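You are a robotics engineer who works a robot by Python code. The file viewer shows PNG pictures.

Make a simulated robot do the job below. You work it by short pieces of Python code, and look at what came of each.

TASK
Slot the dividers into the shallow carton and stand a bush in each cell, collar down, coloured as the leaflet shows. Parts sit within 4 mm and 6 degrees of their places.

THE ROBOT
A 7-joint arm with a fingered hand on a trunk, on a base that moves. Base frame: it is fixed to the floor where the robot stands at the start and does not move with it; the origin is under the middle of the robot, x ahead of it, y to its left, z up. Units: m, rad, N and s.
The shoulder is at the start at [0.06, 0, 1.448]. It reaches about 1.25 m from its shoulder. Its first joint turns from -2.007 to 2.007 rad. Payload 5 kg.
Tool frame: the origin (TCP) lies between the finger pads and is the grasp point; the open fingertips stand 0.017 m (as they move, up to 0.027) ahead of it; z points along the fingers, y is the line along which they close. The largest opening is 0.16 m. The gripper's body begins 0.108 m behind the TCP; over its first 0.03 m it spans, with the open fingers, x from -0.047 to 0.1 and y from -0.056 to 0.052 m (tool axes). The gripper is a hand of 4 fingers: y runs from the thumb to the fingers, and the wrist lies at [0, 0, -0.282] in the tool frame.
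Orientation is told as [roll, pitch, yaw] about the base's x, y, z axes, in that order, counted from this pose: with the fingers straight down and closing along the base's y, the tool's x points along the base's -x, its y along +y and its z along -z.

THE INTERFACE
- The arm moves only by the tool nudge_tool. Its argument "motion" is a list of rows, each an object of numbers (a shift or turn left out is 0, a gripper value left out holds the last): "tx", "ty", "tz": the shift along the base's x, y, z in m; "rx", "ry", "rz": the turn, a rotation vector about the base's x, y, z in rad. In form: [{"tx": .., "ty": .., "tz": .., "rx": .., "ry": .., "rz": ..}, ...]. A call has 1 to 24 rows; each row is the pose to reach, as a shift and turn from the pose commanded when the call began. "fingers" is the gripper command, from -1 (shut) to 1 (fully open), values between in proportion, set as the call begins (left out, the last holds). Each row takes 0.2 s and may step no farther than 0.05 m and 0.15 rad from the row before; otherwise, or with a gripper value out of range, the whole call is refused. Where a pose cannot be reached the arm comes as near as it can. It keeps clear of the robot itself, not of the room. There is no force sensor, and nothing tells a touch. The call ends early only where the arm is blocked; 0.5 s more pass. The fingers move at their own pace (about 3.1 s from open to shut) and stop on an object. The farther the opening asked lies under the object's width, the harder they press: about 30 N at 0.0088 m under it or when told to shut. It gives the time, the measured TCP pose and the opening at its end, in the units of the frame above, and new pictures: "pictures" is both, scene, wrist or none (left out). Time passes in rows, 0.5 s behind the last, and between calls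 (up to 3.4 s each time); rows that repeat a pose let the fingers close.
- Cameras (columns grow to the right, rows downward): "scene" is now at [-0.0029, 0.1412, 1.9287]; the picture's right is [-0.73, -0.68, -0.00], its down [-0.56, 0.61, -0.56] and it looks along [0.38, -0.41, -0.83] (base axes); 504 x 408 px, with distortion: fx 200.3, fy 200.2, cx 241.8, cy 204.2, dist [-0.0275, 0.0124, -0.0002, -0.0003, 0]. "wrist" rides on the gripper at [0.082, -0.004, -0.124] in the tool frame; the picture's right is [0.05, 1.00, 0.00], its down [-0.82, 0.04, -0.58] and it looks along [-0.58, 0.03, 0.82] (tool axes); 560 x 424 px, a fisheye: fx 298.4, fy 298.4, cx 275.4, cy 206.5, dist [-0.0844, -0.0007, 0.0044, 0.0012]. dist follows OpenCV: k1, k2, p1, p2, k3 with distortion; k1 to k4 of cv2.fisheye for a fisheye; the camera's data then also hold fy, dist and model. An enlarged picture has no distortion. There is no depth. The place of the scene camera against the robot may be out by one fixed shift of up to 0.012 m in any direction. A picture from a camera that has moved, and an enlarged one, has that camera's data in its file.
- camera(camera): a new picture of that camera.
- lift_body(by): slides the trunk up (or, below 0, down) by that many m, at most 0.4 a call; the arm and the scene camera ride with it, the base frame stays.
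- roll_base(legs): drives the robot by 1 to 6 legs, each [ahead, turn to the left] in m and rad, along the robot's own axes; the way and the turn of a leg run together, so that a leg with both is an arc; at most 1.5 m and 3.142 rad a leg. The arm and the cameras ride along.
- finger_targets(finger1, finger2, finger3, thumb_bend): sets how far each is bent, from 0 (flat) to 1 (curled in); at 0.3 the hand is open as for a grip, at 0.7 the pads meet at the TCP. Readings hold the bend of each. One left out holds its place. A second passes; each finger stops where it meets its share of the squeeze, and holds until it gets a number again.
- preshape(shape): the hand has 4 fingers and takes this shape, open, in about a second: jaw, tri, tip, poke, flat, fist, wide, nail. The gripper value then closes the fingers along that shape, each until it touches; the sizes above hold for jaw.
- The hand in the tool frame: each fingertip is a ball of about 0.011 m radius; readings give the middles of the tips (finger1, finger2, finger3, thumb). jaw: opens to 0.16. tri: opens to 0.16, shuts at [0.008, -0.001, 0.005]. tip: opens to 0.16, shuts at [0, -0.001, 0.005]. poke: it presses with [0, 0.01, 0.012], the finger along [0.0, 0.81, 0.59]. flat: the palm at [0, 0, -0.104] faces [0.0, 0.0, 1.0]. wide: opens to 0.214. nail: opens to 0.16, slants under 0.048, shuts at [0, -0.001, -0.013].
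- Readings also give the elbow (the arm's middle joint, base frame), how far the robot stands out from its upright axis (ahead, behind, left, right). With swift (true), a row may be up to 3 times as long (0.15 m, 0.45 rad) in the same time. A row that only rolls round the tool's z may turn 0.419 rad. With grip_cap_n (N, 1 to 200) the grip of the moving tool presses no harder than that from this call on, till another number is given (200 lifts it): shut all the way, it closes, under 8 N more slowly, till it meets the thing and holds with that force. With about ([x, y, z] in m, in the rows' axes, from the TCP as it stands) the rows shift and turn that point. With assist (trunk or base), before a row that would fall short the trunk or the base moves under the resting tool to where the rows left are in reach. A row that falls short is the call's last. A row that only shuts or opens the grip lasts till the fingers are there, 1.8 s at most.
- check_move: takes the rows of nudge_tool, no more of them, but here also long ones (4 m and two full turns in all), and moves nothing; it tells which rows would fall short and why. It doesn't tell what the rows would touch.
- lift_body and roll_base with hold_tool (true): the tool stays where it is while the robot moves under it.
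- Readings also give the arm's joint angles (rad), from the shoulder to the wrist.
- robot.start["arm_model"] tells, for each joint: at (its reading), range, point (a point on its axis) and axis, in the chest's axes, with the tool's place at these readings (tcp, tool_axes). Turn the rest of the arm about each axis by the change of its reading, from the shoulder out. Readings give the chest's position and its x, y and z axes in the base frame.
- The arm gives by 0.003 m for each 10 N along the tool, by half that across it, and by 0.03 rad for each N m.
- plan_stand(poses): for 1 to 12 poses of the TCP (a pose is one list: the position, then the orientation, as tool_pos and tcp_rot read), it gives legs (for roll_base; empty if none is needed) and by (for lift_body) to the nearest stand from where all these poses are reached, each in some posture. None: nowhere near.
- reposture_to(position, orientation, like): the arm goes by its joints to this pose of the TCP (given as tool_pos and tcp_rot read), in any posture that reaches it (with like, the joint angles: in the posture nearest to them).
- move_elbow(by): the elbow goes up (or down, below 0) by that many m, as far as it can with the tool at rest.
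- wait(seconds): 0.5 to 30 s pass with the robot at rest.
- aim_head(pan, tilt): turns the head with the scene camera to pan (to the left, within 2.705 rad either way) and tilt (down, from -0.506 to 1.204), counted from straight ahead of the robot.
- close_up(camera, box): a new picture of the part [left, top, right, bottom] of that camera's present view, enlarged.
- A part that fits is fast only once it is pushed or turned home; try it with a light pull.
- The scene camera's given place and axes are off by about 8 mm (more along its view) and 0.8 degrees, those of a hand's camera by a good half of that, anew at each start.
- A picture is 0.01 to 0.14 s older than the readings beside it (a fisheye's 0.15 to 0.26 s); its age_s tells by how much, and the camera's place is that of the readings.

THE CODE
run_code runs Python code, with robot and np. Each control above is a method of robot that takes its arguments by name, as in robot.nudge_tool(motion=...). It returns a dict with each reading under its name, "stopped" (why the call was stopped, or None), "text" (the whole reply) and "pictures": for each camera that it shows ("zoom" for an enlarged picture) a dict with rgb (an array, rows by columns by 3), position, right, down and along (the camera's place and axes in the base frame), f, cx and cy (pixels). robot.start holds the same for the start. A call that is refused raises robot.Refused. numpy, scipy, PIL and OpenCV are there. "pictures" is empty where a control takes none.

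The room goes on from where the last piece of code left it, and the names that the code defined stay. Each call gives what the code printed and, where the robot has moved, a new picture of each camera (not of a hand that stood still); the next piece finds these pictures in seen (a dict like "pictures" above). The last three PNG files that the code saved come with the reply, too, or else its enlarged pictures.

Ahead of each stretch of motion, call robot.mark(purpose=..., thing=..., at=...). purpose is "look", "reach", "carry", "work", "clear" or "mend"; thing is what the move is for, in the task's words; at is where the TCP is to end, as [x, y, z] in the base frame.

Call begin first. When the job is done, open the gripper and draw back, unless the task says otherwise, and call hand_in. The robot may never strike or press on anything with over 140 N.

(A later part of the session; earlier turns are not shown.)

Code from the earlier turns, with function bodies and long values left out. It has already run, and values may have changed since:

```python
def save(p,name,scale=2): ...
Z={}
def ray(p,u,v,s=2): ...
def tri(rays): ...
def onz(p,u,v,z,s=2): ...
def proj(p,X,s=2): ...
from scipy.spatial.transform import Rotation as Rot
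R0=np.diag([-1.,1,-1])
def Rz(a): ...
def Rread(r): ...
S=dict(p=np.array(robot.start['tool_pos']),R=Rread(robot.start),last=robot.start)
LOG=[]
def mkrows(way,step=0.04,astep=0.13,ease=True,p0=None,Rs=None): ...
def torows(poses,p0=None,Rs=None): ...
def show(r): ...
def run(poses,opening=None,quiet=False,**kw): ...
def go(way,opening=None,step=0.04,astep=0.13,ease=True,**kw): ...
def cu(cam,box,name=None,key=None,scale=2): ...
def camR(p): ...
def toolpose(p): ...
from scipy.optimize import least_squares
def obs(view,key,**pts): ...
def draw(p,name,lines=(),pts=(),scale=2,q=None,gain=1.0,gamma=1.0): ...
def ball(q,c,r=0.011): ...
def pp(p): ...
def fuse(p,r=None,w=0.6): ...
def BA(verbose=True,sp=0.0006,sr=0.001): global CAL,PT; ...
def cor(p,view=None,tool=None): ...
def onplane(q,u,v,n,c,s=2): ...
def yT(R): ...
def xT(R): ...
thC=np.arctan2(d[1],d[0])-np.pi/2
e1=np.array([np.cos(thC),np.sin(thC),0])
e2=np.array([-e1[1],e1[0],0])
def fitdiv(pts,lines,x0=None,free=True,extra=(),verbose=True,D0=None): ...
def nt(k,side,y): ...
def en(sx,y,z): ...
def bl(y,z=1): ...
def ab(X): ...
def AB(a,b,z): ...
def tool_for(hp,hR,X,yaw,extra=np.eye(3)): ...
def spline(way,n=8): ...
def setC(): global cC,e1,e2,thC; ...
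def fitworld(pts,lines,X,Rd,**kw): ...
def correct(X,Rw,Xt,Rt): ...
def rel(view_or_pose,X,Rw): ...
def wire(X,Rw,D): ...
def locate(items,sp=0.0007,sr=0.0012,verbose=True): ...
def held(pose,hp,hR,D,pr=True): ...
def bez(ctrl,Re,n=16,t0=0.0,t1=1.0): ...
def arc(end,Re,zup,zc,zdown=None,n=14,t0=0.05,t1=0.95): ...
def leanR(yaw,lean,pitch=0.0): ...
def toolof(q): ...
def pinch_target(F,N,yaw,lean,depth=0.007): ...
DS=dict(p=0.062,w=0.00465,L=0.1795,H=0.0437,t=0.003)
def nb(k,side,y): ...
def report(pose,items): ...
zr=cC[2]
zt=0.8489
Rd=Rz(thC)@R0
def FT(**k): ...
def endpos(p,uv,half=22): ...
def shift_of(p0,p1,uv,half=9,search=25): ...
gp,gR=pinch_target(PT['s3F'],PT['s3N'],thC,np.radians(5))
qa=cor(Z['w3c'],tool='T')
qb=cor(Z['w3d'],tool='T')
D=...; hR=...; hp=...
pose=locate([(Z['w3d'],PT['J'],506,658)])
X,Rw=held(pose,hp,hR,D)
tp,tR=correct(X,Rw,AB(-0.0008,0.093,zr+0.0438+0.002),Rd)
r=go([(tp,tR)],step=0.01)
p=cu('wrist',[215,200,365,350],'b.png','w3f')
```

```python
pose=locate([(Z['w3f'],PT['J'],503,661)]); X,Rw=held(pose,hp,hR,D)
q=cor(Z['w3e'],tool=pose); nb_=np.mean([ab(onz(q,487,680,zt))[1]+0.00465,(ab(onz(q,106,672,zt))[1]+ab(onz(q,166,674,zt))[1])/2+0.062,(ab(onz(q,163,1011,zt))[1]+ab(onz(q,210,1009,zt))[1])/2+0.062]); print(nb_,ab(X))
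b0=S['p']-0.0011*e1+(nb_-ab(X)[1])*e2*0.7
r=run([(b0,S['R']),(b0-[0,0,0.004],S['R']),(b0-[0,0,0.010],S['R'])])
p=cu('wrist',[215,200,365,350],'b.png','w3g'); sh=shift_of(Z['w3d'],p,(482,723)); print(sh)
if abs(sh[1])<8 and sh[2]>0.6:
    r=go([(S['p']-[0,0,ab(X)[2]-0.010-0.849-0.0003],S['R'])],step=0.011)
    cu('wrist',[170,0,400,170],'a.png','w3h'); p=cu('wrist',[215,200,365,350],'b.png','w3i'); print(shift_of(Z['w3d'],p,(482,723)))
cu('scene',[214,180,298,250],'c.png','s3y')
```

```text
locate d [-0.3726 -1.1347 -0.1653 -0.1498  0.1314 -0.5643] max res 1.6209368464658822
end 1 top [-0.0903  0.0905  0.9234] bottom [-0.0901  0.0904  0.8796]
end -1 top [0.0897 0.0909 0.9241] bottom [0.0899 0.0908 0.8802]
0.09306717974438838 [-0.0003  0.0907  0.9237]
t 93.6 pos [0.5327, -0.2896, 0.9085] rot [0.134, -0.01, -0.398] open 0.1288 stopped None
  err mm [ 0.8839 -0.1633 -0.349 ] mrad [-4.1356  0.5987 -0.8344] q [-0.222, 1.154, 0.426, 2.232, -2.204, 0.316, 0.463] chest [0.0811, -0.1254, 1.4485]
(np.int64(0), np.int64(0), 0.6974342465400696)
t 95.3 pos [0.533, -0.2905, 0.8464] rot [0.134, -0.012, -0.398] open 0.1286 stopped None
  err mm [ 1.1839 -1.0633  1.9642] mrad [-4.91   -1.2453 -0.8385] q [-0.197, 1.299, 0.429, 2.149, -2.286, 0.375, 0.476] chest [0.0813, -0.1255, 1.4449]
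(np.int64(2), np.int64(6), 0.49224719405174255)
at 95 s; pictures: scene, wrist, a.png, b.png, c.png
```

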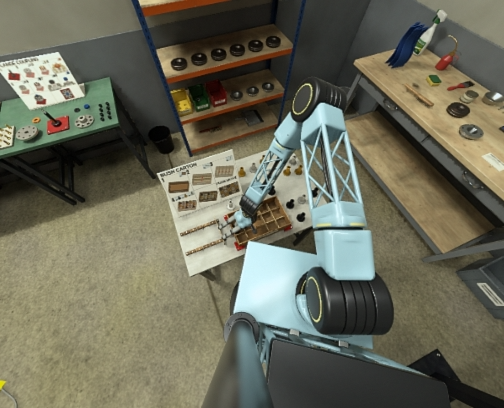

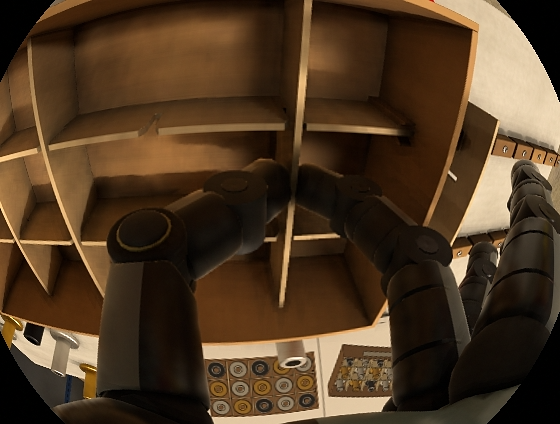

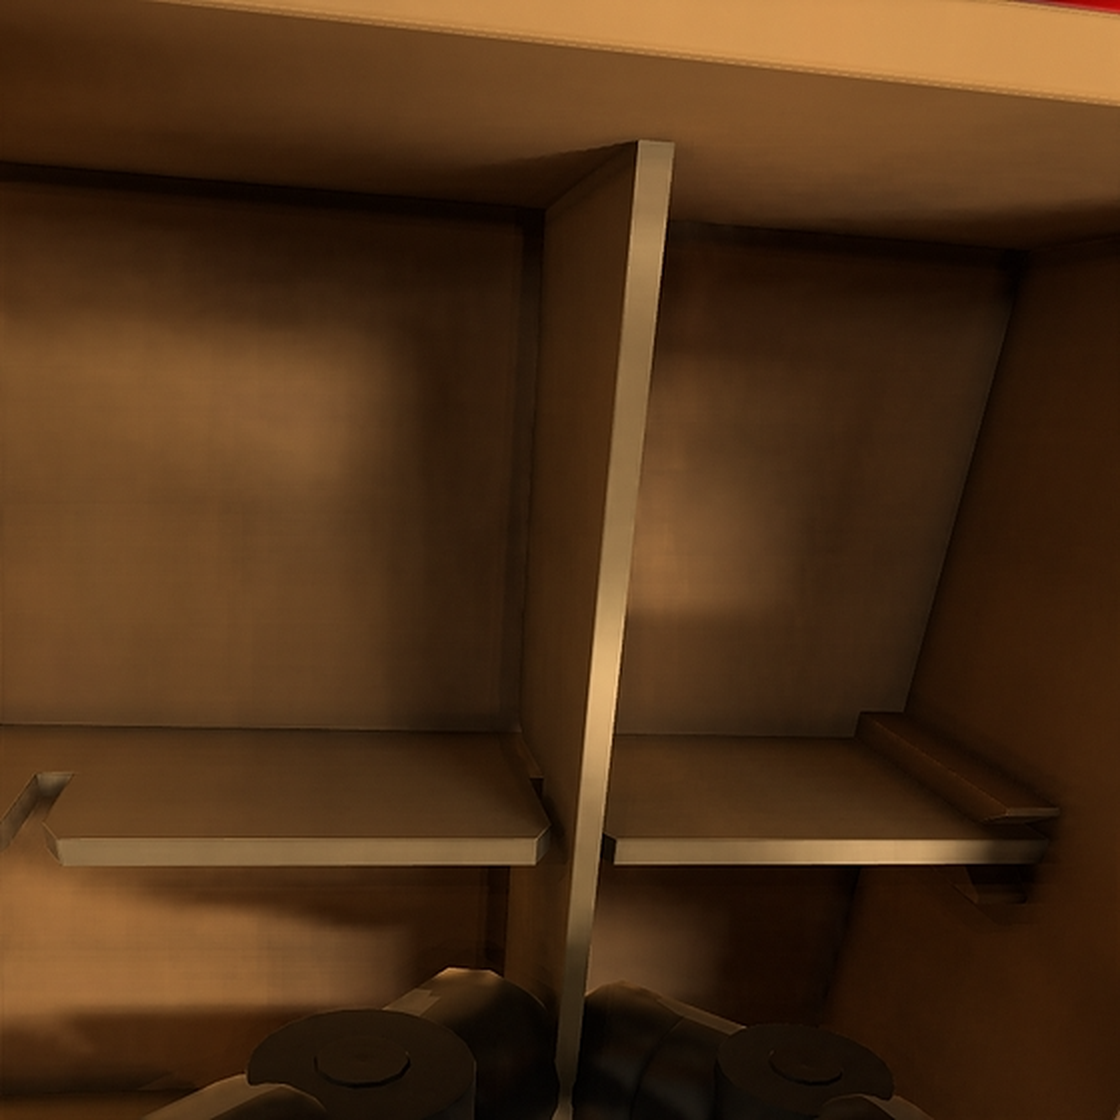

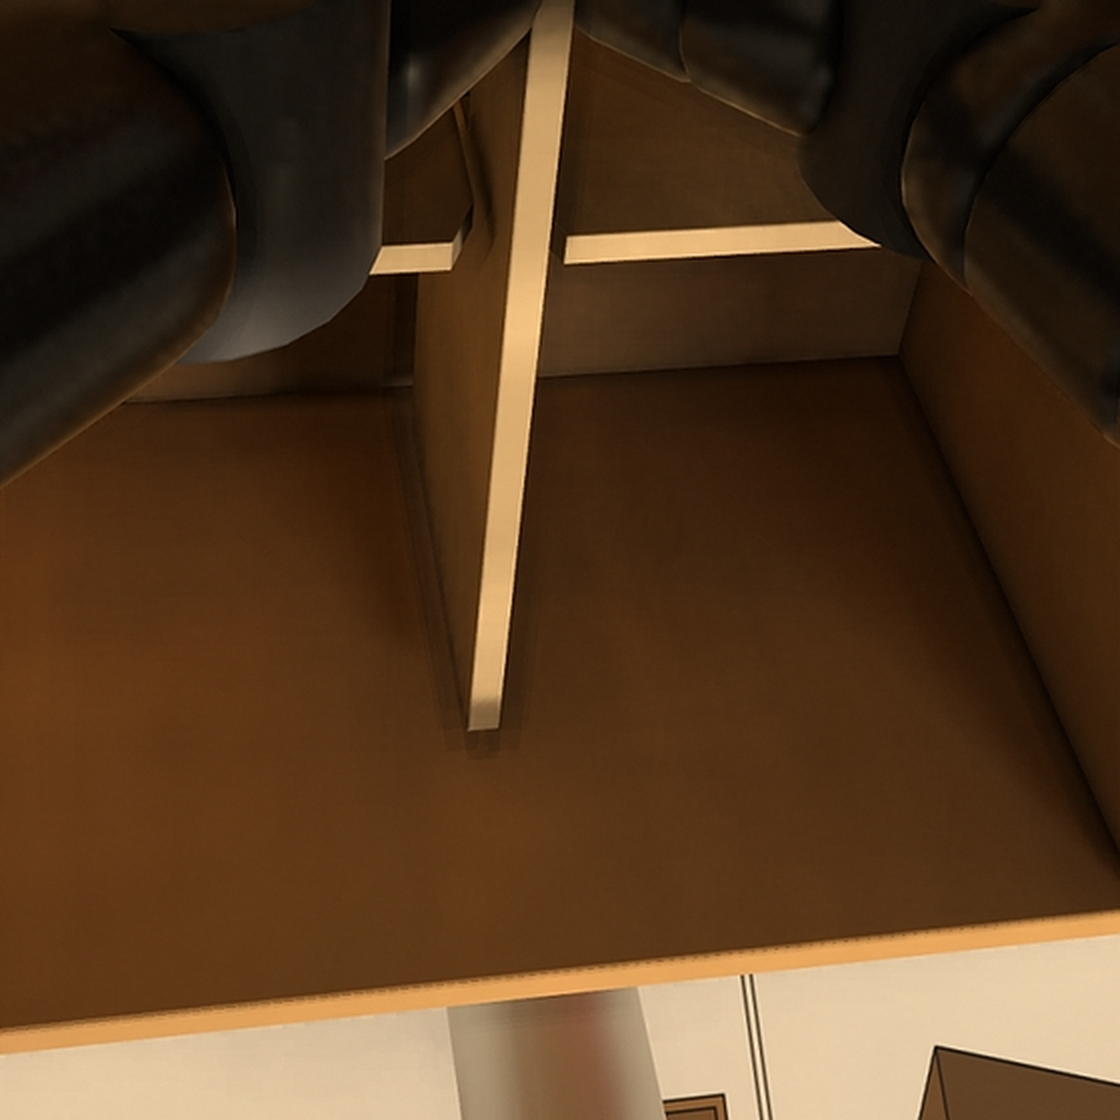

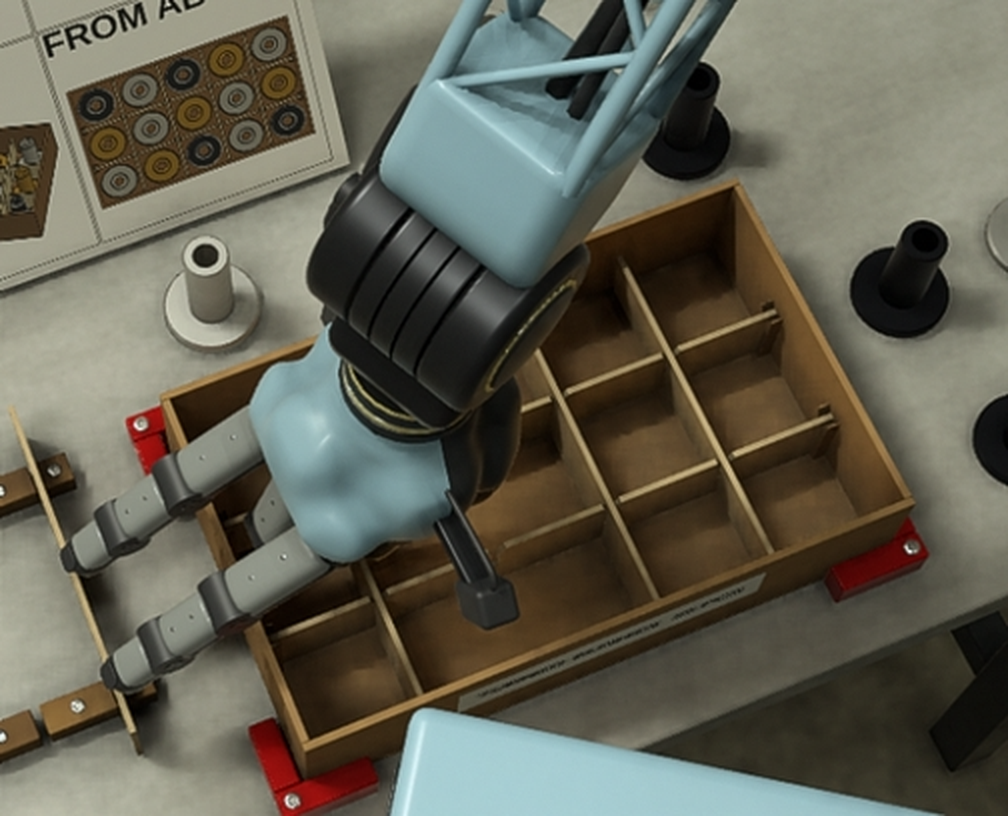

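```python
robot.mark(purpose='clear',thing='short divider',at=(S['p']+[0,0,0.06]).tolist())
r=run([(S['p'],S['R'])],opening=0.014); print(r['fingertips'],r['bend'])
def par(R):
    """yaw, lean, pitch of a hand orientation"""
    e=Rot.from_matrix(R0.T@R@R0).as_euler('ZXY'); return -e[0],-e[1],e[2]
print(par(leanR(0.5,0.1,0.2)),par(S['R']))
def fly(end,yaw,lean,pitch,zup,zc,zdown=None,n=18,t0=0.05,t1=0.95,yaw0=None):
    """like arc, with yaw given unwrapped (from S['yaw'])"""
    from math import comb
    y0,l0,p0=par(S['R']); y0=S['yaw']+((y0-S['yaw']+np.pi)%(2*np.pi)-np.pi)
    end=np.array(end,float); s=S['p'].copy(); a=s.copy(); a[2]=max(zup,s[2]); b=end.copy(); b[2]=max(zdown if zdown is not None else end[2],end[2])
    a1=a.copy(); a1[2]=max(zc,a[2]); b1=b.copy(); b1[2]=max(zc,b[2]); C=[a,a1,b1,b]
    out=[(a,S['R'])] if a[2]>s[2]+1e-6 else []
    for t in np.linspace(0,1,n+1)[1:]:
        k=np.clip((t-t0)/(t1-t0),0,1)
        out.append((sum(comb(3,i)*t**i*(1-t)**(3-i)*C[i] for i in range(4)),leanR(y0+(yaw-y0)*k,l0+(lean-l0)*k,p0+(pitch-p0)*k)))
    if b[2]>end[2]+1e-6: out.append((end,leanR(yaw,lean,pitch)))
    return out
S['yaw']=thC
c=(PT['s4F']+PT['s4N'])/2
gp,gR=pinch_target(PT['s4F'],PT['s4N'],thC-np.pi,np.radians(5))
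way=fly(gp+[0,0,0.04],thC-np.pi,np.radians(5),0,0.90,0.94,0.89)
rows=mkrows(way,0.04,0.145); print(len(rows))
print(robot.check_move(motion=torows(way+[(gp,gR)]))['text'])
```

```text
t 96.8 pos [0.5312, -0.2904, 0.8461] rot [0.134, -0.01, -0.398] open 0.0154 stopped None
  err mm [-0.6161 -0.9633  1.6642] mrad [-4.1356  0.5987 -0.8344] q [-0.197, 1.3, 0.429, 2.149, -2.286, 0.375, 0.475] chest [0.0812, -0.1251, 1.445]
[[0.0296, 0.1261, -0.0157], [-0.0002, 0.0182, 0.0059], [-0.0304, 0.1245, -0.0159], [-0.0001, -0.0202, 0.0037]] [0.0, 0.67, 0.01, 0.66]
(np.float64(0.4999999999999999), np.float64(0.09999999999999987), np.float64(0.20000000000000004)) (np.float64(-0.39596040828359214), np.float64(0.13803941877478487), np.float64(-0.009036607530543472))
25
every row is in reach
fingertips at the last pose, as now bent (base frame): [[0.6, -0.31, 0.871], [0.614, -0.201, 0.839], [0.545, -0.285, 0.87], [0.629, -0.166, 0.838]]
at 97 s; pictures: scene, wrist
```

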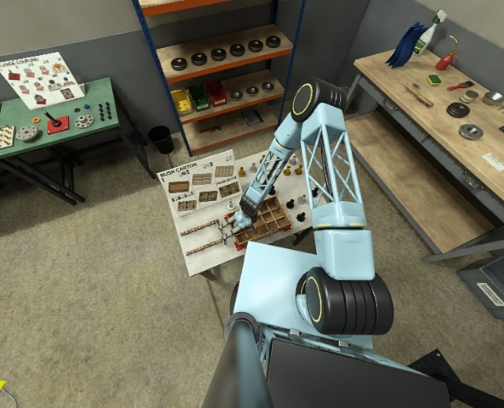

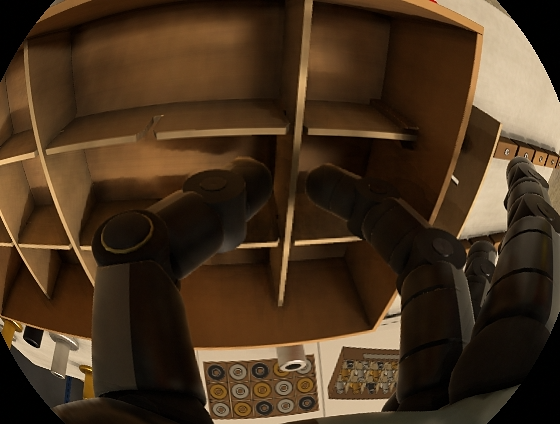

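```python
robot.mark(purpose='reach',thing='short divider',at=[float(c[0]),float(c[1]),0.843])
def rows24(way,step=0.04,astep=0.13):
    while True:
        rows=mkrows(way,step,astep)
        if len(rows)<=24 or astep>=0.1489: return rows
        astep=min(0.149,astep+0.004); step=min(0.049,step*1.03)
rows=rows24(fly(gp+[0,0,0.04],thC-np.pi,np.radians(5),0,0.897,0.94,0.888,t0=0.0,t1=1.0)); print(len(rows))
r=run(rows); S['yaw']=thC-np.pi; print(r['fingertips'],r['bend'])
cu('wrist',[170,0,400,200],'a.png','w4a'); p=cu('wrist',[190,170,400,380],'b.png','w4b'); pp(p)
```

```text
24
t 102.1 pos [0.6212, -0.1842, 0.8927] rot [0.088, -0.003, 2.807] open 0.0153 stopped None
  err mm [-0.2316 -0.0395  9.6643] mrad [ 0.3931  3.0638 65.6427] q [0.012, 1.927, 1.216, 2.018, -2.058, 1.515, 3.007] chest [0.0799, -0.1261, 1.4463]
[[0.0305, 0.1244, -0.0145], [-0.0002, 0.0182, 0.0059], [-0.0304, 0.1245, -0.0159], [-0.0001, -0.0202, 0.0037]] [0.02, 0.67, 0.02, 0.66]
cam-derived [ 0.6221 -0.1828  0.893 ] [ 0.0837 -0.0036  2.8074] err mm [0.6853 1.4054 9.9184] mrad [ 4.5977  2.0564 66.0362]
at 102 s; pictures: scene, wrist, a.png, b.png
```

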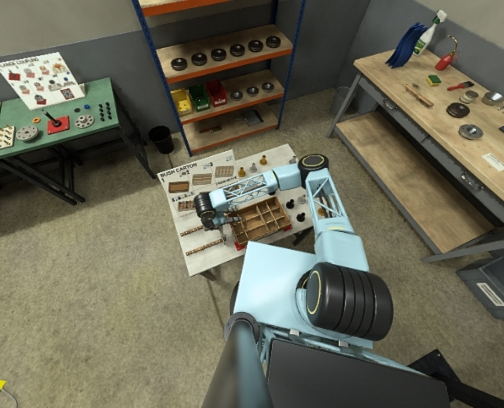

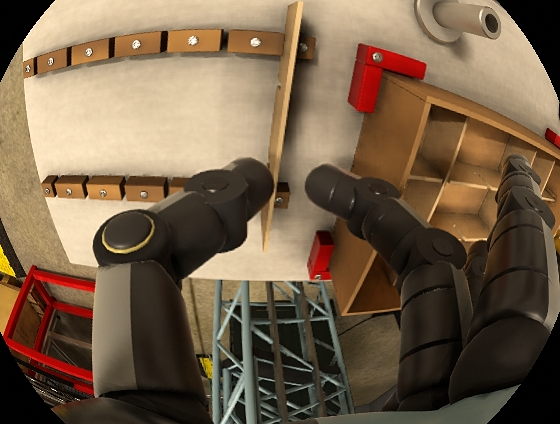

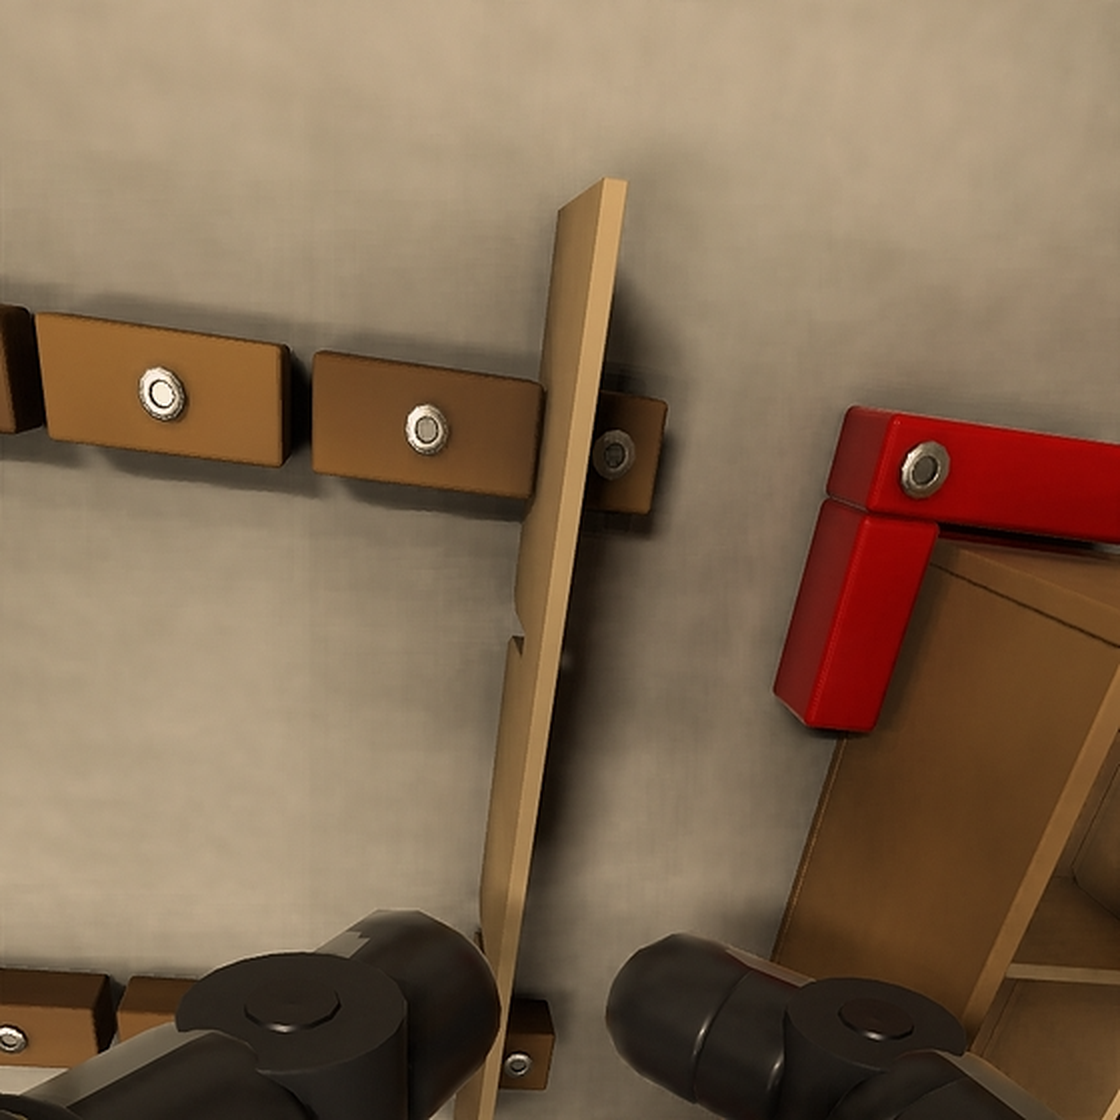

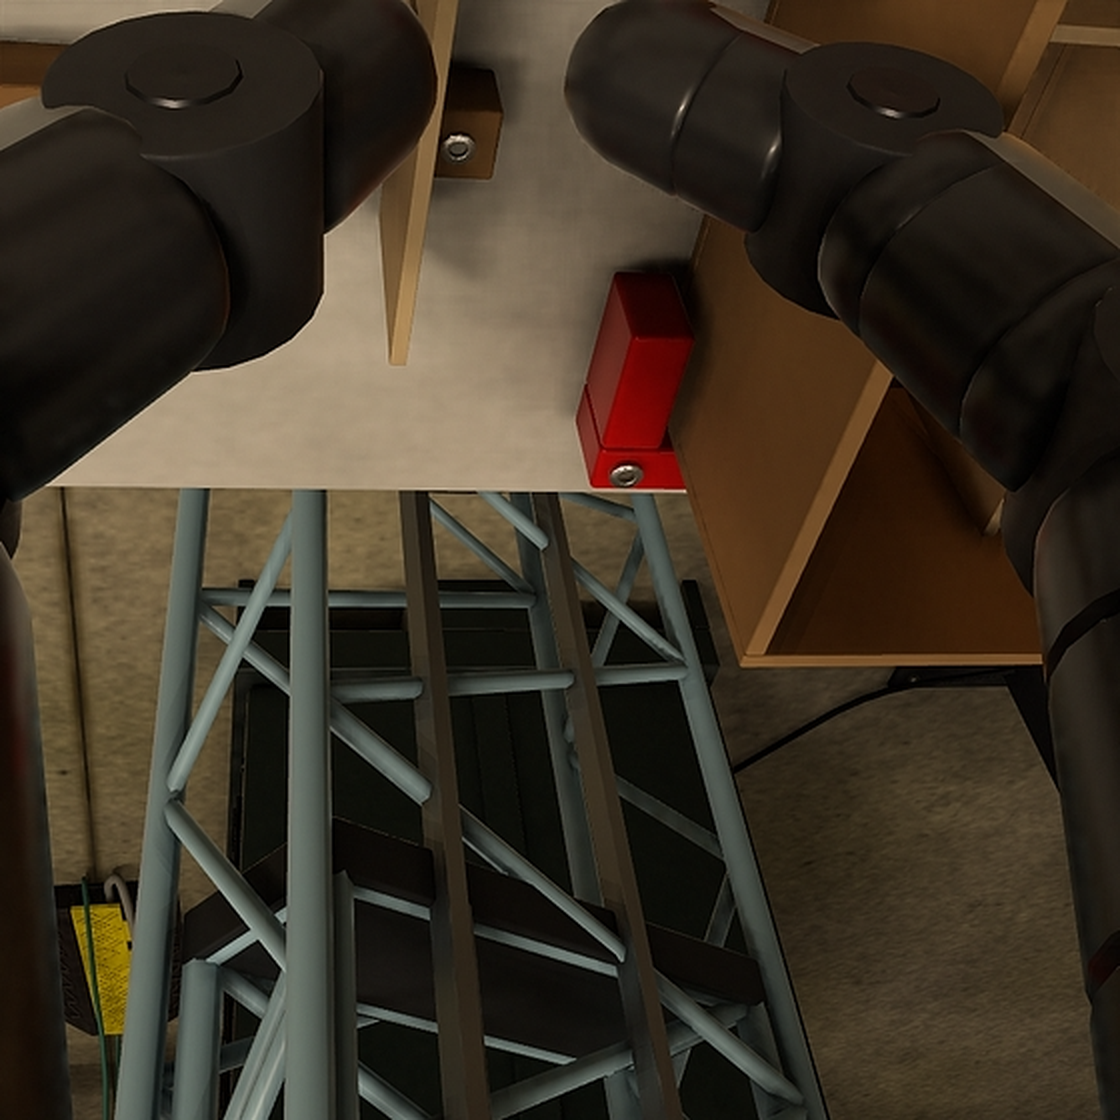

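```python
AM=robot.start['arm_model']; QA=np.array(AM['at']); QR=np.array(AM['range']); JP=np.array(AM['point']); JA=np.array(AM['axis']); JA/=np.linalg.norm(JA,axis=1)[:,None]
TA=np.array(AM['tool_axes']).T; TC=np.array(AM['tcp'])
CH=np.array([0.0800,-0.1260,1.4468]); CR=Rz(np.arctan2(-0.843,0.538))
def FK(q,full=False):
    R=np.eye(3); t=np.zeros(3); pts=[]; axs=[]
    for i in range(7):
        pts.append(CH+CR@(R@JP[i]+t)); axs.append(CR@R@JA[i])
        Ri=Rot.from_rotvec(JA[i]*(q[i]-QA[i])).as_matrix(); t=R@(JP[i]-Ri@JP[i])+t; R=R@Ri
    p=CH+CR@(R@TC+t); Rt=CR@R@TA@R0.T
    return (p,Rt,np.array(pts),np.array(axs)) if full else (p,Rt)
def IK(p,R,q0,w=1e-3,fix=None):
    def F(q):
        a,b=FK(q); res=list(a-p)+list(0.3*Rot.from_matrix(b@R.T).as_rotvec())+list(w*(q-q0))
        if fix is not None: res.append(q[fix[0]]-fix[1])
        return res
    s=least_squares(F,q0); return s.x,np.abs(s.fun[:6]).max()
q=np.array(S['last']['joint angles']); print(S['last']['text']); a,b=FK(q); print(a,Rot.from_matrix(b).as_euler('xyz'))
for Rg,name in ((gR,'target lean5'),(b,'present')):
    qq=q.copy(); print(name)
    for q3 in np.r_[np.arange(1.2,0.3,-0.2),np.arange(0.3,-0.45,-0.05)]:
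        qq,e=IK(gp+[0,0,0.05],Rg,qq,1e-4,(2,q3)); print(np.round(qq,2),round(e,4))
```

```text
time: 102.1
tool_pos: [0.6212, -0.1842, 0.8927]
tcp_rot: [0.088, -0.003, 2.807]
opening: 0.0153
shape: tip
bend: [0.02, 0.67, 0.02, 0.66]
fingertips: [[0.0305, 0.1244, -0.0145], [-0.0002, 0.0182, 0.0059], [-0.0304, 0.1245, -0.0159], [-0.0001, -0.0202, 0.0037]]
joint angles: [0.012, 1.927, 1.216, 2.018, -2.058, 1.515, 3.007]
elbow: [0.3887, -0.5494, 1.2577]
out of reach, approached as far as the arm can: row 24 (row 24: the arm would meet the robot's body; short by 0.008 m and 0.07 rad)
joints allow a turn about the tool's z of: [0.0, -6.283]
trunk travel left (down, up): [-0.803, 0.187]
robot x, y, heading: [0.0812, -0.1241, -0.999]
stands out: [0.616, 0.31, 0.513, 0.35]
chest position: [0.0799, -0.1261, 1.4463]
chest axes: [[0.5381, -0.8429, -0.0002], [0.8429, 0.5381, -0.0002], [0.0003, 0.0, 1.0]]
head pan, tilt: [0.222, 1.131]
[ 0.621  -0.1839  0.8925] [ 0.088  -0.0028  2.809 ]
target lean5
[ 0.    1.9   1.2   2.02 -2.04  1.49  3.09] 0.0
[-0.14  1.62  1.    2.02 -1.88  1.17  3.22] 0.0
[-0.31  1.41  0.8   2.02 -1.76  0.89  3.3 ] 0.0
[-0.48  1.26  0.6   2.02 -1.66  0.66  3.35] 0.0
[-0.66  1.17  0.4   2.02 -1.56  0.45  3.36] 0.0
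[-0.76  1.14  0.3   2.02 -1.49  0.36  3.35] 0.0
[-0.8   1.13  0.25  2.02 -1.46  0.31  3.34] 0.0
[-0.85  1.12  0.2   2.02 -1.41  0.27  3.32] 0.0
[-0.89  1.11  0.15  2.02 -1.35  0.22  3.28] 0.0
[-0.94  1.11  0.1   2.02 -1.27  0.18  3.22] 0.0
[-0.99  1.1   0.05  2.02 -1.14  0.14  3.12] 0.0
[-1.03  1.1   0.    2.02 -0.93  0.1   2.93] 0.0
[-1.08  1.1  -0.05  2.02 -0.51  0.07  2.53] 0.0
[-1.12  1.11 -0.1   2.02  0.19  0.06  1.85] 0.0
[-1.17  1.11 -0.15  2.02  0.77  0.08  1.3 ] 0.0
[-1.22  1.12 -0.2   2.02  1.06  0.12  1.03] 0.0
[-1.26  1.13 -0.25  2.02  1.22  0.16  0.9 ] 0.0
[-1.31  1.14 -0.3   2.02  1.32  0.21  0.82] 0.0
[-1.35  1.15 -0.35  2.02  1.39  0.25  0.78] 0.0
[-1.4   1.17 -0.4   2.02  1.44  0.3   0.75] 0.0
present
[ 0.    1.9   1.2   2.02 -2.04  1.49  3.02] 0.0
[-0.14  1.62  1.    2.02 -1.88  1.17  3.15] 0.0
[-0.31  1.41  0.8   2.02 -1.77  0.9   3.24] 0.0
[-0.49  1.26  0.6   2.02 -1.67  0.66  3.29] 0.0
[-0.67  1.17  0.4   2.02 -1.57  0.45  3.3 ] 0.0
[-0.76  1.14  0.3   2.02 -1.51  0.36  3.3 ] 0.0
[-0.8   1.13  0.25  2.02 -1.47  0.31  3.28] 0.0
[-0.85  1.12  0.2   2.02 -1.43  0.27  3.26] 0.0
[-0.89  1.11  0.15  2.02 -1.37  0.22  3.23] 0.0
[-0.94  1.11  0.1   2.02 -1.29  0.18  3.18] 0.0
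[-0.99  1.1   0.05  2.02 -1.18  0.14  3.09] 0.0
[-1.03  1.1   0.    2.02 -0.98  0.1   2.91] 0.0
[-1.08  1.1  -0.05  2.02 -0.57  0.07  2.52] 0.0
[-1.12  1.11 -0.1   2.02  0.17  0.06  1.81] 0.0
[-1.17  1.11 -0.15  2.02  0.78  0.08  1.22] 0.0
[-1.22  1.12 -0.2   2.02  1.08  0.12  0.94] 0.0
[-1.26  1.13 -0.25  2.02  1.24  0.16  0.81] 0.0
[-1.31  1.14 -0.3   2.02  1.34  0.2   0.74] 0.0
[-1.35  1.15 -0.35  2.02  1.41  0.25  0.69] 0.0
[-1.4   1.17 -0.4   2.02  1.46  0.3   0.67] 0.0
at 102 s; pictures: none, as the robot has not moved
```

```python
tipsT=np.array([[0.03,0.125,-0.015],[0,0.018,0.006],[-0.03,0.125,-0.015],[0,-0.02,0.004],[0.085,0,-0.124],[0,0,-0.282]])
for dz in (0.06,):
    qt,e=IK(gp+[0,0,dz],gR,np.array([-1.12,1.11,-0.1,2.02,0.19,0.06,1.85]),1e-4,(2,-0.07)); print(np.round(qt,3),e)
    for t in np.linspace(0,1,11):
        a,b=FK(q+(qt-q)*t); T=a+tipsT@(b@R0).T
        print(round(t,1),ab(a),np.round(np.degrees(par(b)),0),'low',T[:5,2].min().round(3),'max a',max(ab(x)[0] for x in T).round(3))
```

```text
[-1.096  1.084 -0.07   2.028 -0.23   0.071  2.262] 3.686254504482971e-07
0.0 [0.0389 0.2251 0.8925] [161.   5.  -0.] low 0.887 max a 0.123
0.1 [-0.0391  0.2471  0.8654] [172.   3. -10.] low 0.86 max a 0.061
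0.2 [-0.1082  0.2468  0.8489] [179.   1. -19.] low 0.844 max a 0.004
0.3 [-0.161   0.2337  0.8415] [-178.    0.  -27.] low 0.836 max a -0.041
0.4 [-0.1942  0.2167  0.8401] [-178.   -0.  -33.] low 0.835 max a -0.054
0.5 [-0.2062  0.202   0.8411] [180.   1. -36.] low 0.837 max a -0.055
0.6 [-0.1969  0.1931  0.8424] [176.   3. -35.] low 0.838 max a -0.046
0.7 [-0.1662  0.1912  0.8444] [171.   5. -31.] low 0.839 max a -0.03
0.8 [-0.1146  0.1963  0.8509] [166.   7. -24.] low 0.845 max a 0.01
0.9 [-0.0445  0.2079  0.868 ] [161.   7. -13.] low 0.862 max a 0.065
1.0 [0.0395 0.2251 0.903 ] [157.   5.  -0.] low 0.897 max a 0.124
at 102 s; pictures: none, as the robot has not moved
```

```python
S['p']=np.array(S['last']['tool_pos']); S['R']=Rread(S['last'])
print('commanded may differ from reached after a short row')
robot.mark(purpose='mend',thing='short divider',at=(gp+[0,0,0.11]).tolist())
# rows count from the commanded pose; after a short row the arm holds where it got to
r=go([(S['p']+[0,0,0.075],Rz(0.12)@S['R'])],step=0.035); print(r['text'])
```

```text
commanded may differ from reached after a short row
t 103.3 pos [0.6215, -0.184, 0.9668] rot [0.092, 0.002, 2.924] open 0.0153 stopped None
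  err mm [ 0.3  0.2 -0.9] mrad [-4.979 -4.026 -2.998] q [0.009, 1.84, 1.297, 2.105, -1.963, 1.573, 2.937] chest [0.0798, -0.1263, 1.4483]
time: 103.3
tool_pos: [0.6215, -0.184, 0.9668]
tcp_rot: [0.092, 0.002, 2.924]
opening: 0.0153
shape: tip
bend: [0.02, 0.67, 0.02, 0.66]
fingertips: [[0.0305, 0.1244, -0.0145], [-0.0002, 0.0182, 0.0059], [-0.0304, 0.1245, -0.0159], [-0.0001, -0.0202, 0.0037]]
joint angles: [0.009, 1.84, 1.297, 2.105, -1.963, 1.573, 2.937]
elbow: [0.4029, -0.559, 1.3035]
joints allow a turn about the tool's z of: [0.0, -6.109]
trunk travel left (down, up): [-0.803, 0.187]
robot x, y, heading: [0.0812, -0.124, -1.001]
stands out: [0.63, 0.31, 0.52, 0.35]
chest position: [0.0798, -0.1263, 1.4483]
chest axes: [[0.538, -0.843, 0.0], [0.843, 0.538, -0.0003], [0.0003, 0.0001, 1.0]]
head pan, tilt: [0.222, 1.131]
at 103 s; pictures: scene, wrist
```

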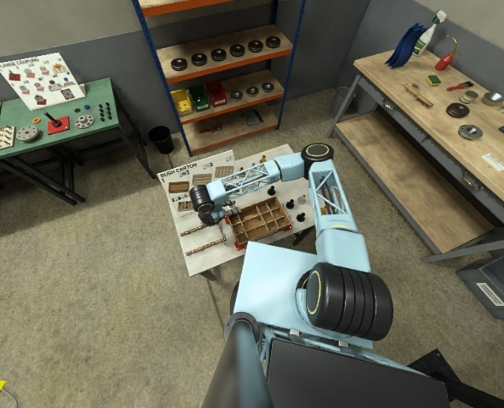

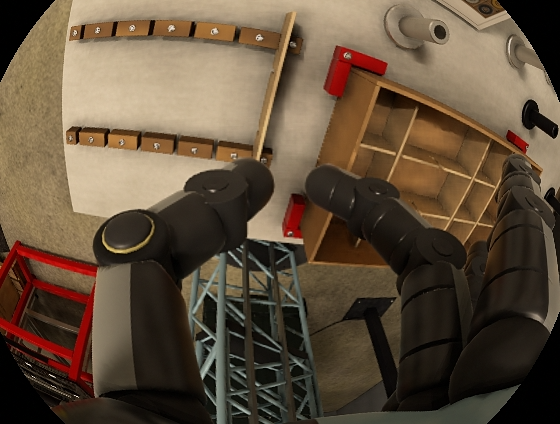

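```python
def Jac(q):
    p,R,pts,axs=FK(q,True); return p,R,np.vstack([np.cross(axs,p-pts).T,axs.T])
def emu(q,poses,W=np.ones(7)):
    q=np.array(q,float); out=[]
    for P,R in poses:
        for _ in range(6):
            p,Rc,J=Jac(q); e=np.r_[P-p,Rot.from_matrix(R@Rc.T).as_rotvec()]
            Jw=J/W; q=q+(Jw.T@np.linalg.solve(Jw@Jw.T+1e-6*np.eye(6),e))/W
        out.append(q.copy())
    return np.array(out)
idx=[i for i,r in enumerate(LOG) if 'joint angles' in r]
for i,j in zip(idx[:-1],idx[1:]):
    a,b=LOG[i],LOG[j]; d=np.linalg.norm(np.array(a['tool_pos'])-b['tool_pos'])
    if d>0.15 and i>1:
        ps=mkrows([(b['tool_pos'],Rread(b))],0.02,0.05,False,np.array(a['tool_pos']),Rread(a))
        print(a['time'],np.round(emu(a['joint angles'],ps)[-1],2),np.round(b['joint angles'],2))
q=np.array(S['last']['joint angles'])
for q3 in (0.0,-0.05,-0.1):
    qt,e=IK(gp+[0,0,0.11],gR,np.array([-1.12,1.11,-0.1,2.02,0.19,0.06,1.85]),1e-4,(2,q3)); print(np.round(qt,3),e)
    PP=[FK(q+(qt-q)*t) for t in np.linspace(0,1,21)]
    print(' low',min((a+tipsT[:5]@(b@R0).T)[:,2].min() for a,b in PP),'dev',max(np.linalg.norm(a-PP[0][0]) for a,b in PP))
```

```text
16.0 [-0.07  1.28  0.23  1.21 -0.35  0.68  1.39] [-0.08  1.28  0.22  1.21 -0.34  0.68  1.39]
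24.0 [-0.82  1.06 -0.3   2.25 -0.79 -0.36  0.87] [-0.8   1.06 -0.27  2.25 -0.75 -0.35  0.82]
32.7 [-1.39  1.16 -0.11  1.76  0.41  0.24  1.91] [-1.37  1.16 -0.09  1.76  0.35  0.24  1.96]
39.0 [-0.92  1.1  -0.39  2.37 -0.7  -0.52  0.82] [-0.9   1.1  -0.36  2.37 -0.68 -0.5   0.78]
49.5 [-0.88  1.18  0.31  1.91 -1.39  0.23  0.21] [-0.9   1.18  0.3   1.91 -1.38  0.22  0.21]
56.9 [-0.14  1.02  0.13  2.19 -2.41  0.05  0.45] [-0.12  1.03  0.15  2.19 -2.22  0.07  0.25]
70.0 [-0.69  1.23  0.43  1.96 -1.67  0.32  0.34] [-0.78  1.2   0.34  1.96 -1.64  0.23  0.37]
74.9 [-0.15  1.05  0.23  2.23 -2.3   0.14  0.42] [-0.13  1.06  0.26  2.22 -2.22  0.15  0.33]
83.3 [-0.61  1.22  0.44  2.   -1.76  0.33  0.37] [-0.7   1.2   0.35  2.   -1.77  0.25  0.43]
88.5 [-0.3   1.09  0.37  2.24 -2.17  0.27  0.51] [-0.28  1.1   0.39  2.24 -2.14  0.29  0.46]
[-1.031  0.979 -0.     2.082 -0.595  0.142  2.594] 3.1833063935853127e-07
 low 0.8787229563437904 dev 0.21615727532808338
[-1.076  0.98  -0.05   2.082 -0.304  0.124  2.321] 2.439160432947639e-07
 low 0.8875126866671511 dev 0.24376323003821126
[-1.121  0.982 -0.1    2.082  0.044  0.119  1.991] 8.123858048797404e-08
 low 0.8927080393217114 dev 0.27414198707409
at 103 s; pictures: none, as the robot has not moved
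```

```python
tpl,tRl=tool_for(hp,hR,AB(0,0.031,0.93),thC-np.pi)
for q3 in (0.0,-0.04,-0.08):
    qt,e=IK(gp+[0,0,0.125],gR,np.array([-1.12,1.11,-0.1,2.02,0.19,0.06,1.85]),1e-4,(2,q3))
    PP=[FK(q+(qt-q)*t) for t in np.linspace(0,1,21)]
    ps=mkrows([(gp,gR),(gp+[0,0,0.09],gR),(tpl,tRl),(tpl-[0,0,0.085],tRl)],0.01,0.05,False,gp+[0,0,0.125],gR); Q=emu(qt,ps)
    print(np.round(qt,2),'low',min((a+tipsT[:5]@(b@R0).T)[:,2].min() for a,b in PP).round(3),'dev',max(np.linalg.norm(a-PP[0][0]) for a,b in PP).round(3),'max q7',Q[:,6].max().round(2),'end',np.round(Q[-1],2))
qt,e=IK(gp+[0,0,0.125],gR,np.array([-1.12,1.11,-0.1,2.02,0.19,0.06,1.85]),1e-4,(2,-0.04))
try:
    r=robot.reposture_to(position=(gp+[0,0,0.125]).tolist(),orientation=Rot.from_matrix(gR).as_euler('xyz').tolist(),like=qt.tolist())
    S['p']=gp+[0,0,0.125]; S['R']=gR; S['last']=r; LOG.append(r); print(r['text']); show(r)
except robot.Refused as ex: print('refused',ex)
```

```text
[-1.03  0.95 -0.    2.1  -0.53  0.16  2.53] low 0.888 dev 0.215 max q7 2.57 end [-0.97  1.25 -0.27  2.12 -0.61 -0.22  2.44]
[-1.07  0.95 -0.04  2.1  -0.33  0.14  2.34] low 0.894 dev 0.235 max q7 2.36 end [-0.92  1.24 -0.22  2.12 -0.43 -0.19  2.23]
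[-1.1   0.95 -0.08  2.1  -0.1   0.14  2.12] low 0.898 dev 0.257 max q7 2.14 end [-0.87  1.23 -0.18  2.12 -0.22 -0.18  2.  ]
time: 108.7
tool_pos: [0.621, -0.1837, 0.9669]
tcp_rot: [0.088, 0.001, 2.741]
opening: 0.0153
shape: tip
bend: [0.02, 0.67, 0.02, 0.66]
fingertips: [[0.0304, 0.1223, -0.0139], [-0.0002, 0.0182, 0.0059], [-0.0304, 0.1245, -0.0159], [-0.0001, -0.0202, 0.0037]]
joint angles: [-1.077, 0.949, -0.051, 2.094, -0.284, 0.141, 2.299]
elbow: [0.5433, -0.1485, 1.7039]
trunk travel left (down, up): [-0.803, 0.187]
robot x, y, heading: [0.0812, -0.124, -1.001]
stands out: [0.452, 0.31, 0.509, 0.35]
chest position: [0.081, -0.1266, 1.4461]
chest axes: [[0.538, -0.843, -0.0002], [0.843, 0.538, -0.0002], [0.0003, -0.0001, 1.0]]
head pan, tilt: [0.222, 1.131]
t 108.7 pos [0.621, -0.1837, 0.9669] rot [0.088, 0.001, 2.741] open 0.0153 stopped None
  err mm [-0.4316  0.4605 -1.1357] mrad [-1.0661 -0.6337  1.9643] q [-1.077, 0.949, -0.051, 2.094, -0.284, 0.141, 2.299] chest [0.081, -0.1266, 1.4461]
at 109 s; pictures: scene, wrist
```

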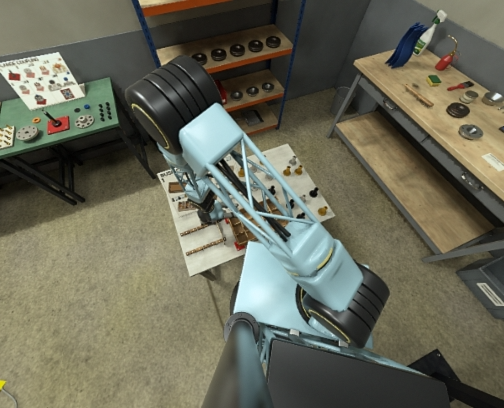

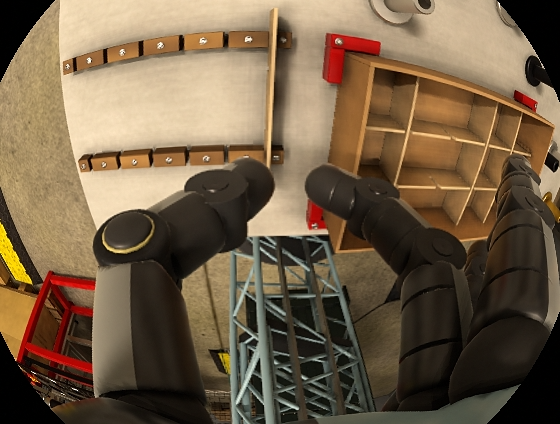

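```python
pose=locate([(Z['w4a'],PT['sFL'],925,469),(Z['w4b'],PT['sNL'],625,475)])
F4=onz(cor(Z['w4a'],tool=pose),616,179,0.845); N4=onz(cor(Z['w4b'],tool=pose),398,364,0.845); print(ab(F4),ab(N4),ab(PT['s4F']),ab(PT['s4N']))
gp,gR=pinch_target((F4+PT['s4F'])/2,(N4+PT['s4N'])/2,thC-np.pi,np.radians(5))
robot.mark(purpose='reach',thing='short divider',at=gp.tolist())
r=go([(gp+[0,0,0.03],gR),(gp,gR)],step=0.03)
r=run([(S['p'],S['R'])],opening=0.0); print(r['fingertips'],r['bend'])
r=FT(finger1=0.0,finger3=0.0)
robot.mark(purpose='carry',thing='short divider',at=[float(x) for x in AB(0,0.031,0.846)])
hp=np.array([0,0.0018,-0.004]); hR=Rot.from_rotvec(np.radians([6.8,0.2,-0.1])).as_matrix()
tp,tR=tool_for(hp,hR,AB(-0.001,0.031,zr+0.007+0.0438),thC-np.pi)
r=go(arc(tp,tR,0.922,0.95),step=0.035); print(r['fingertips'],r['bend'])
cu('wrist',[170,0,400,170],'a.png','w4c'); p=cu('wrist',[215,200,365,350],'b.png','w4d'); pp(p)
```

```text
locate d [ 0.2084  0.2169 -0.0884  0.2905  0.5033  1.2686] max res 1.5285249749411358
[0.1303 0.2247 0.845 ] [-0.0496  0.2253  0.845 ] [0.1293 0.2247 0.845 ] [-0.0503  0.2251  0.845 ]
t 110.5 pos [0.6212, -0.1835, 0.8435] rot [0.088, 0.001, 2.741] open 0.0153 stopped None
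  err mm [-0.654   0.7903  0.4786] mrad [-1.0662 -0.6334  2.5257] q [-1.107, 1.206, -0.079, 1.951, -0.229, 0.026, 2.276] chest [0.081, -0.1263, 1.4461]
t 112.0 pos [0.621, -0.1835, 0.8436] rot [0.088, 0.001, 2.741] open 0.0 stopped None
  err mm [-0.854   0.7903  0.5786] mrad [-1.0662 -0.6334  2.5257] q [-1.108, 1.206, -0.079, 1.951, -0.229, 0.026, 2.276] chest [0.081, -0.1263, 1.4461]
[[0.0297, 0.1111, -0.0038], [0.0001, 0.0093, 0.0054], [-0.0301, 0.1137, -0.0055], [0.0001, -0.0095, 0.0031]] [0.13, 0.71, 0.11, 0.71]
t 112.9 tips [[0.0302, 0.126, -0.0164], [-0.0002, 0.0092, 0.0067], [-0.0301, 0.126, -0.0161], [0.0001, -0.0095, 0.0031]] [0.01, 0.71, 0.0, 0.71] None
t 115.4 pos [0.5068, -0.3441, 0.9263] rot [0.113, -0.004, 2.74] open 0.1255 stopped None
  err mm [-2.2555  1.8031  2.4259] mrad [ 5.4757 -1.6525  0.5688] q [-0.869, 1.044, -0.195, 2.248, -0.452, -0.131, 2.185] chest [0.0811, -0.1269, 1.4452]
[[0.0306, 0.1257, -0.0173], [-0.0002, 0.0092, 0.0067], [-0.0301, 0.126, -0.0161], [0.0001, -0.0095, 0.0031]] [0.01, 0.71, 0.0, 0.71]
cam-derived [ 0.5082 -0.3436  0.9246] [ 0.1127 -0.0037  2.7409] err mm [-0.871   2.2915  0.7555] mrad [ 5.6101 -2.0547  1.5083]
at 115 s; pictures: scene, wrist, a.png, b.png
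```

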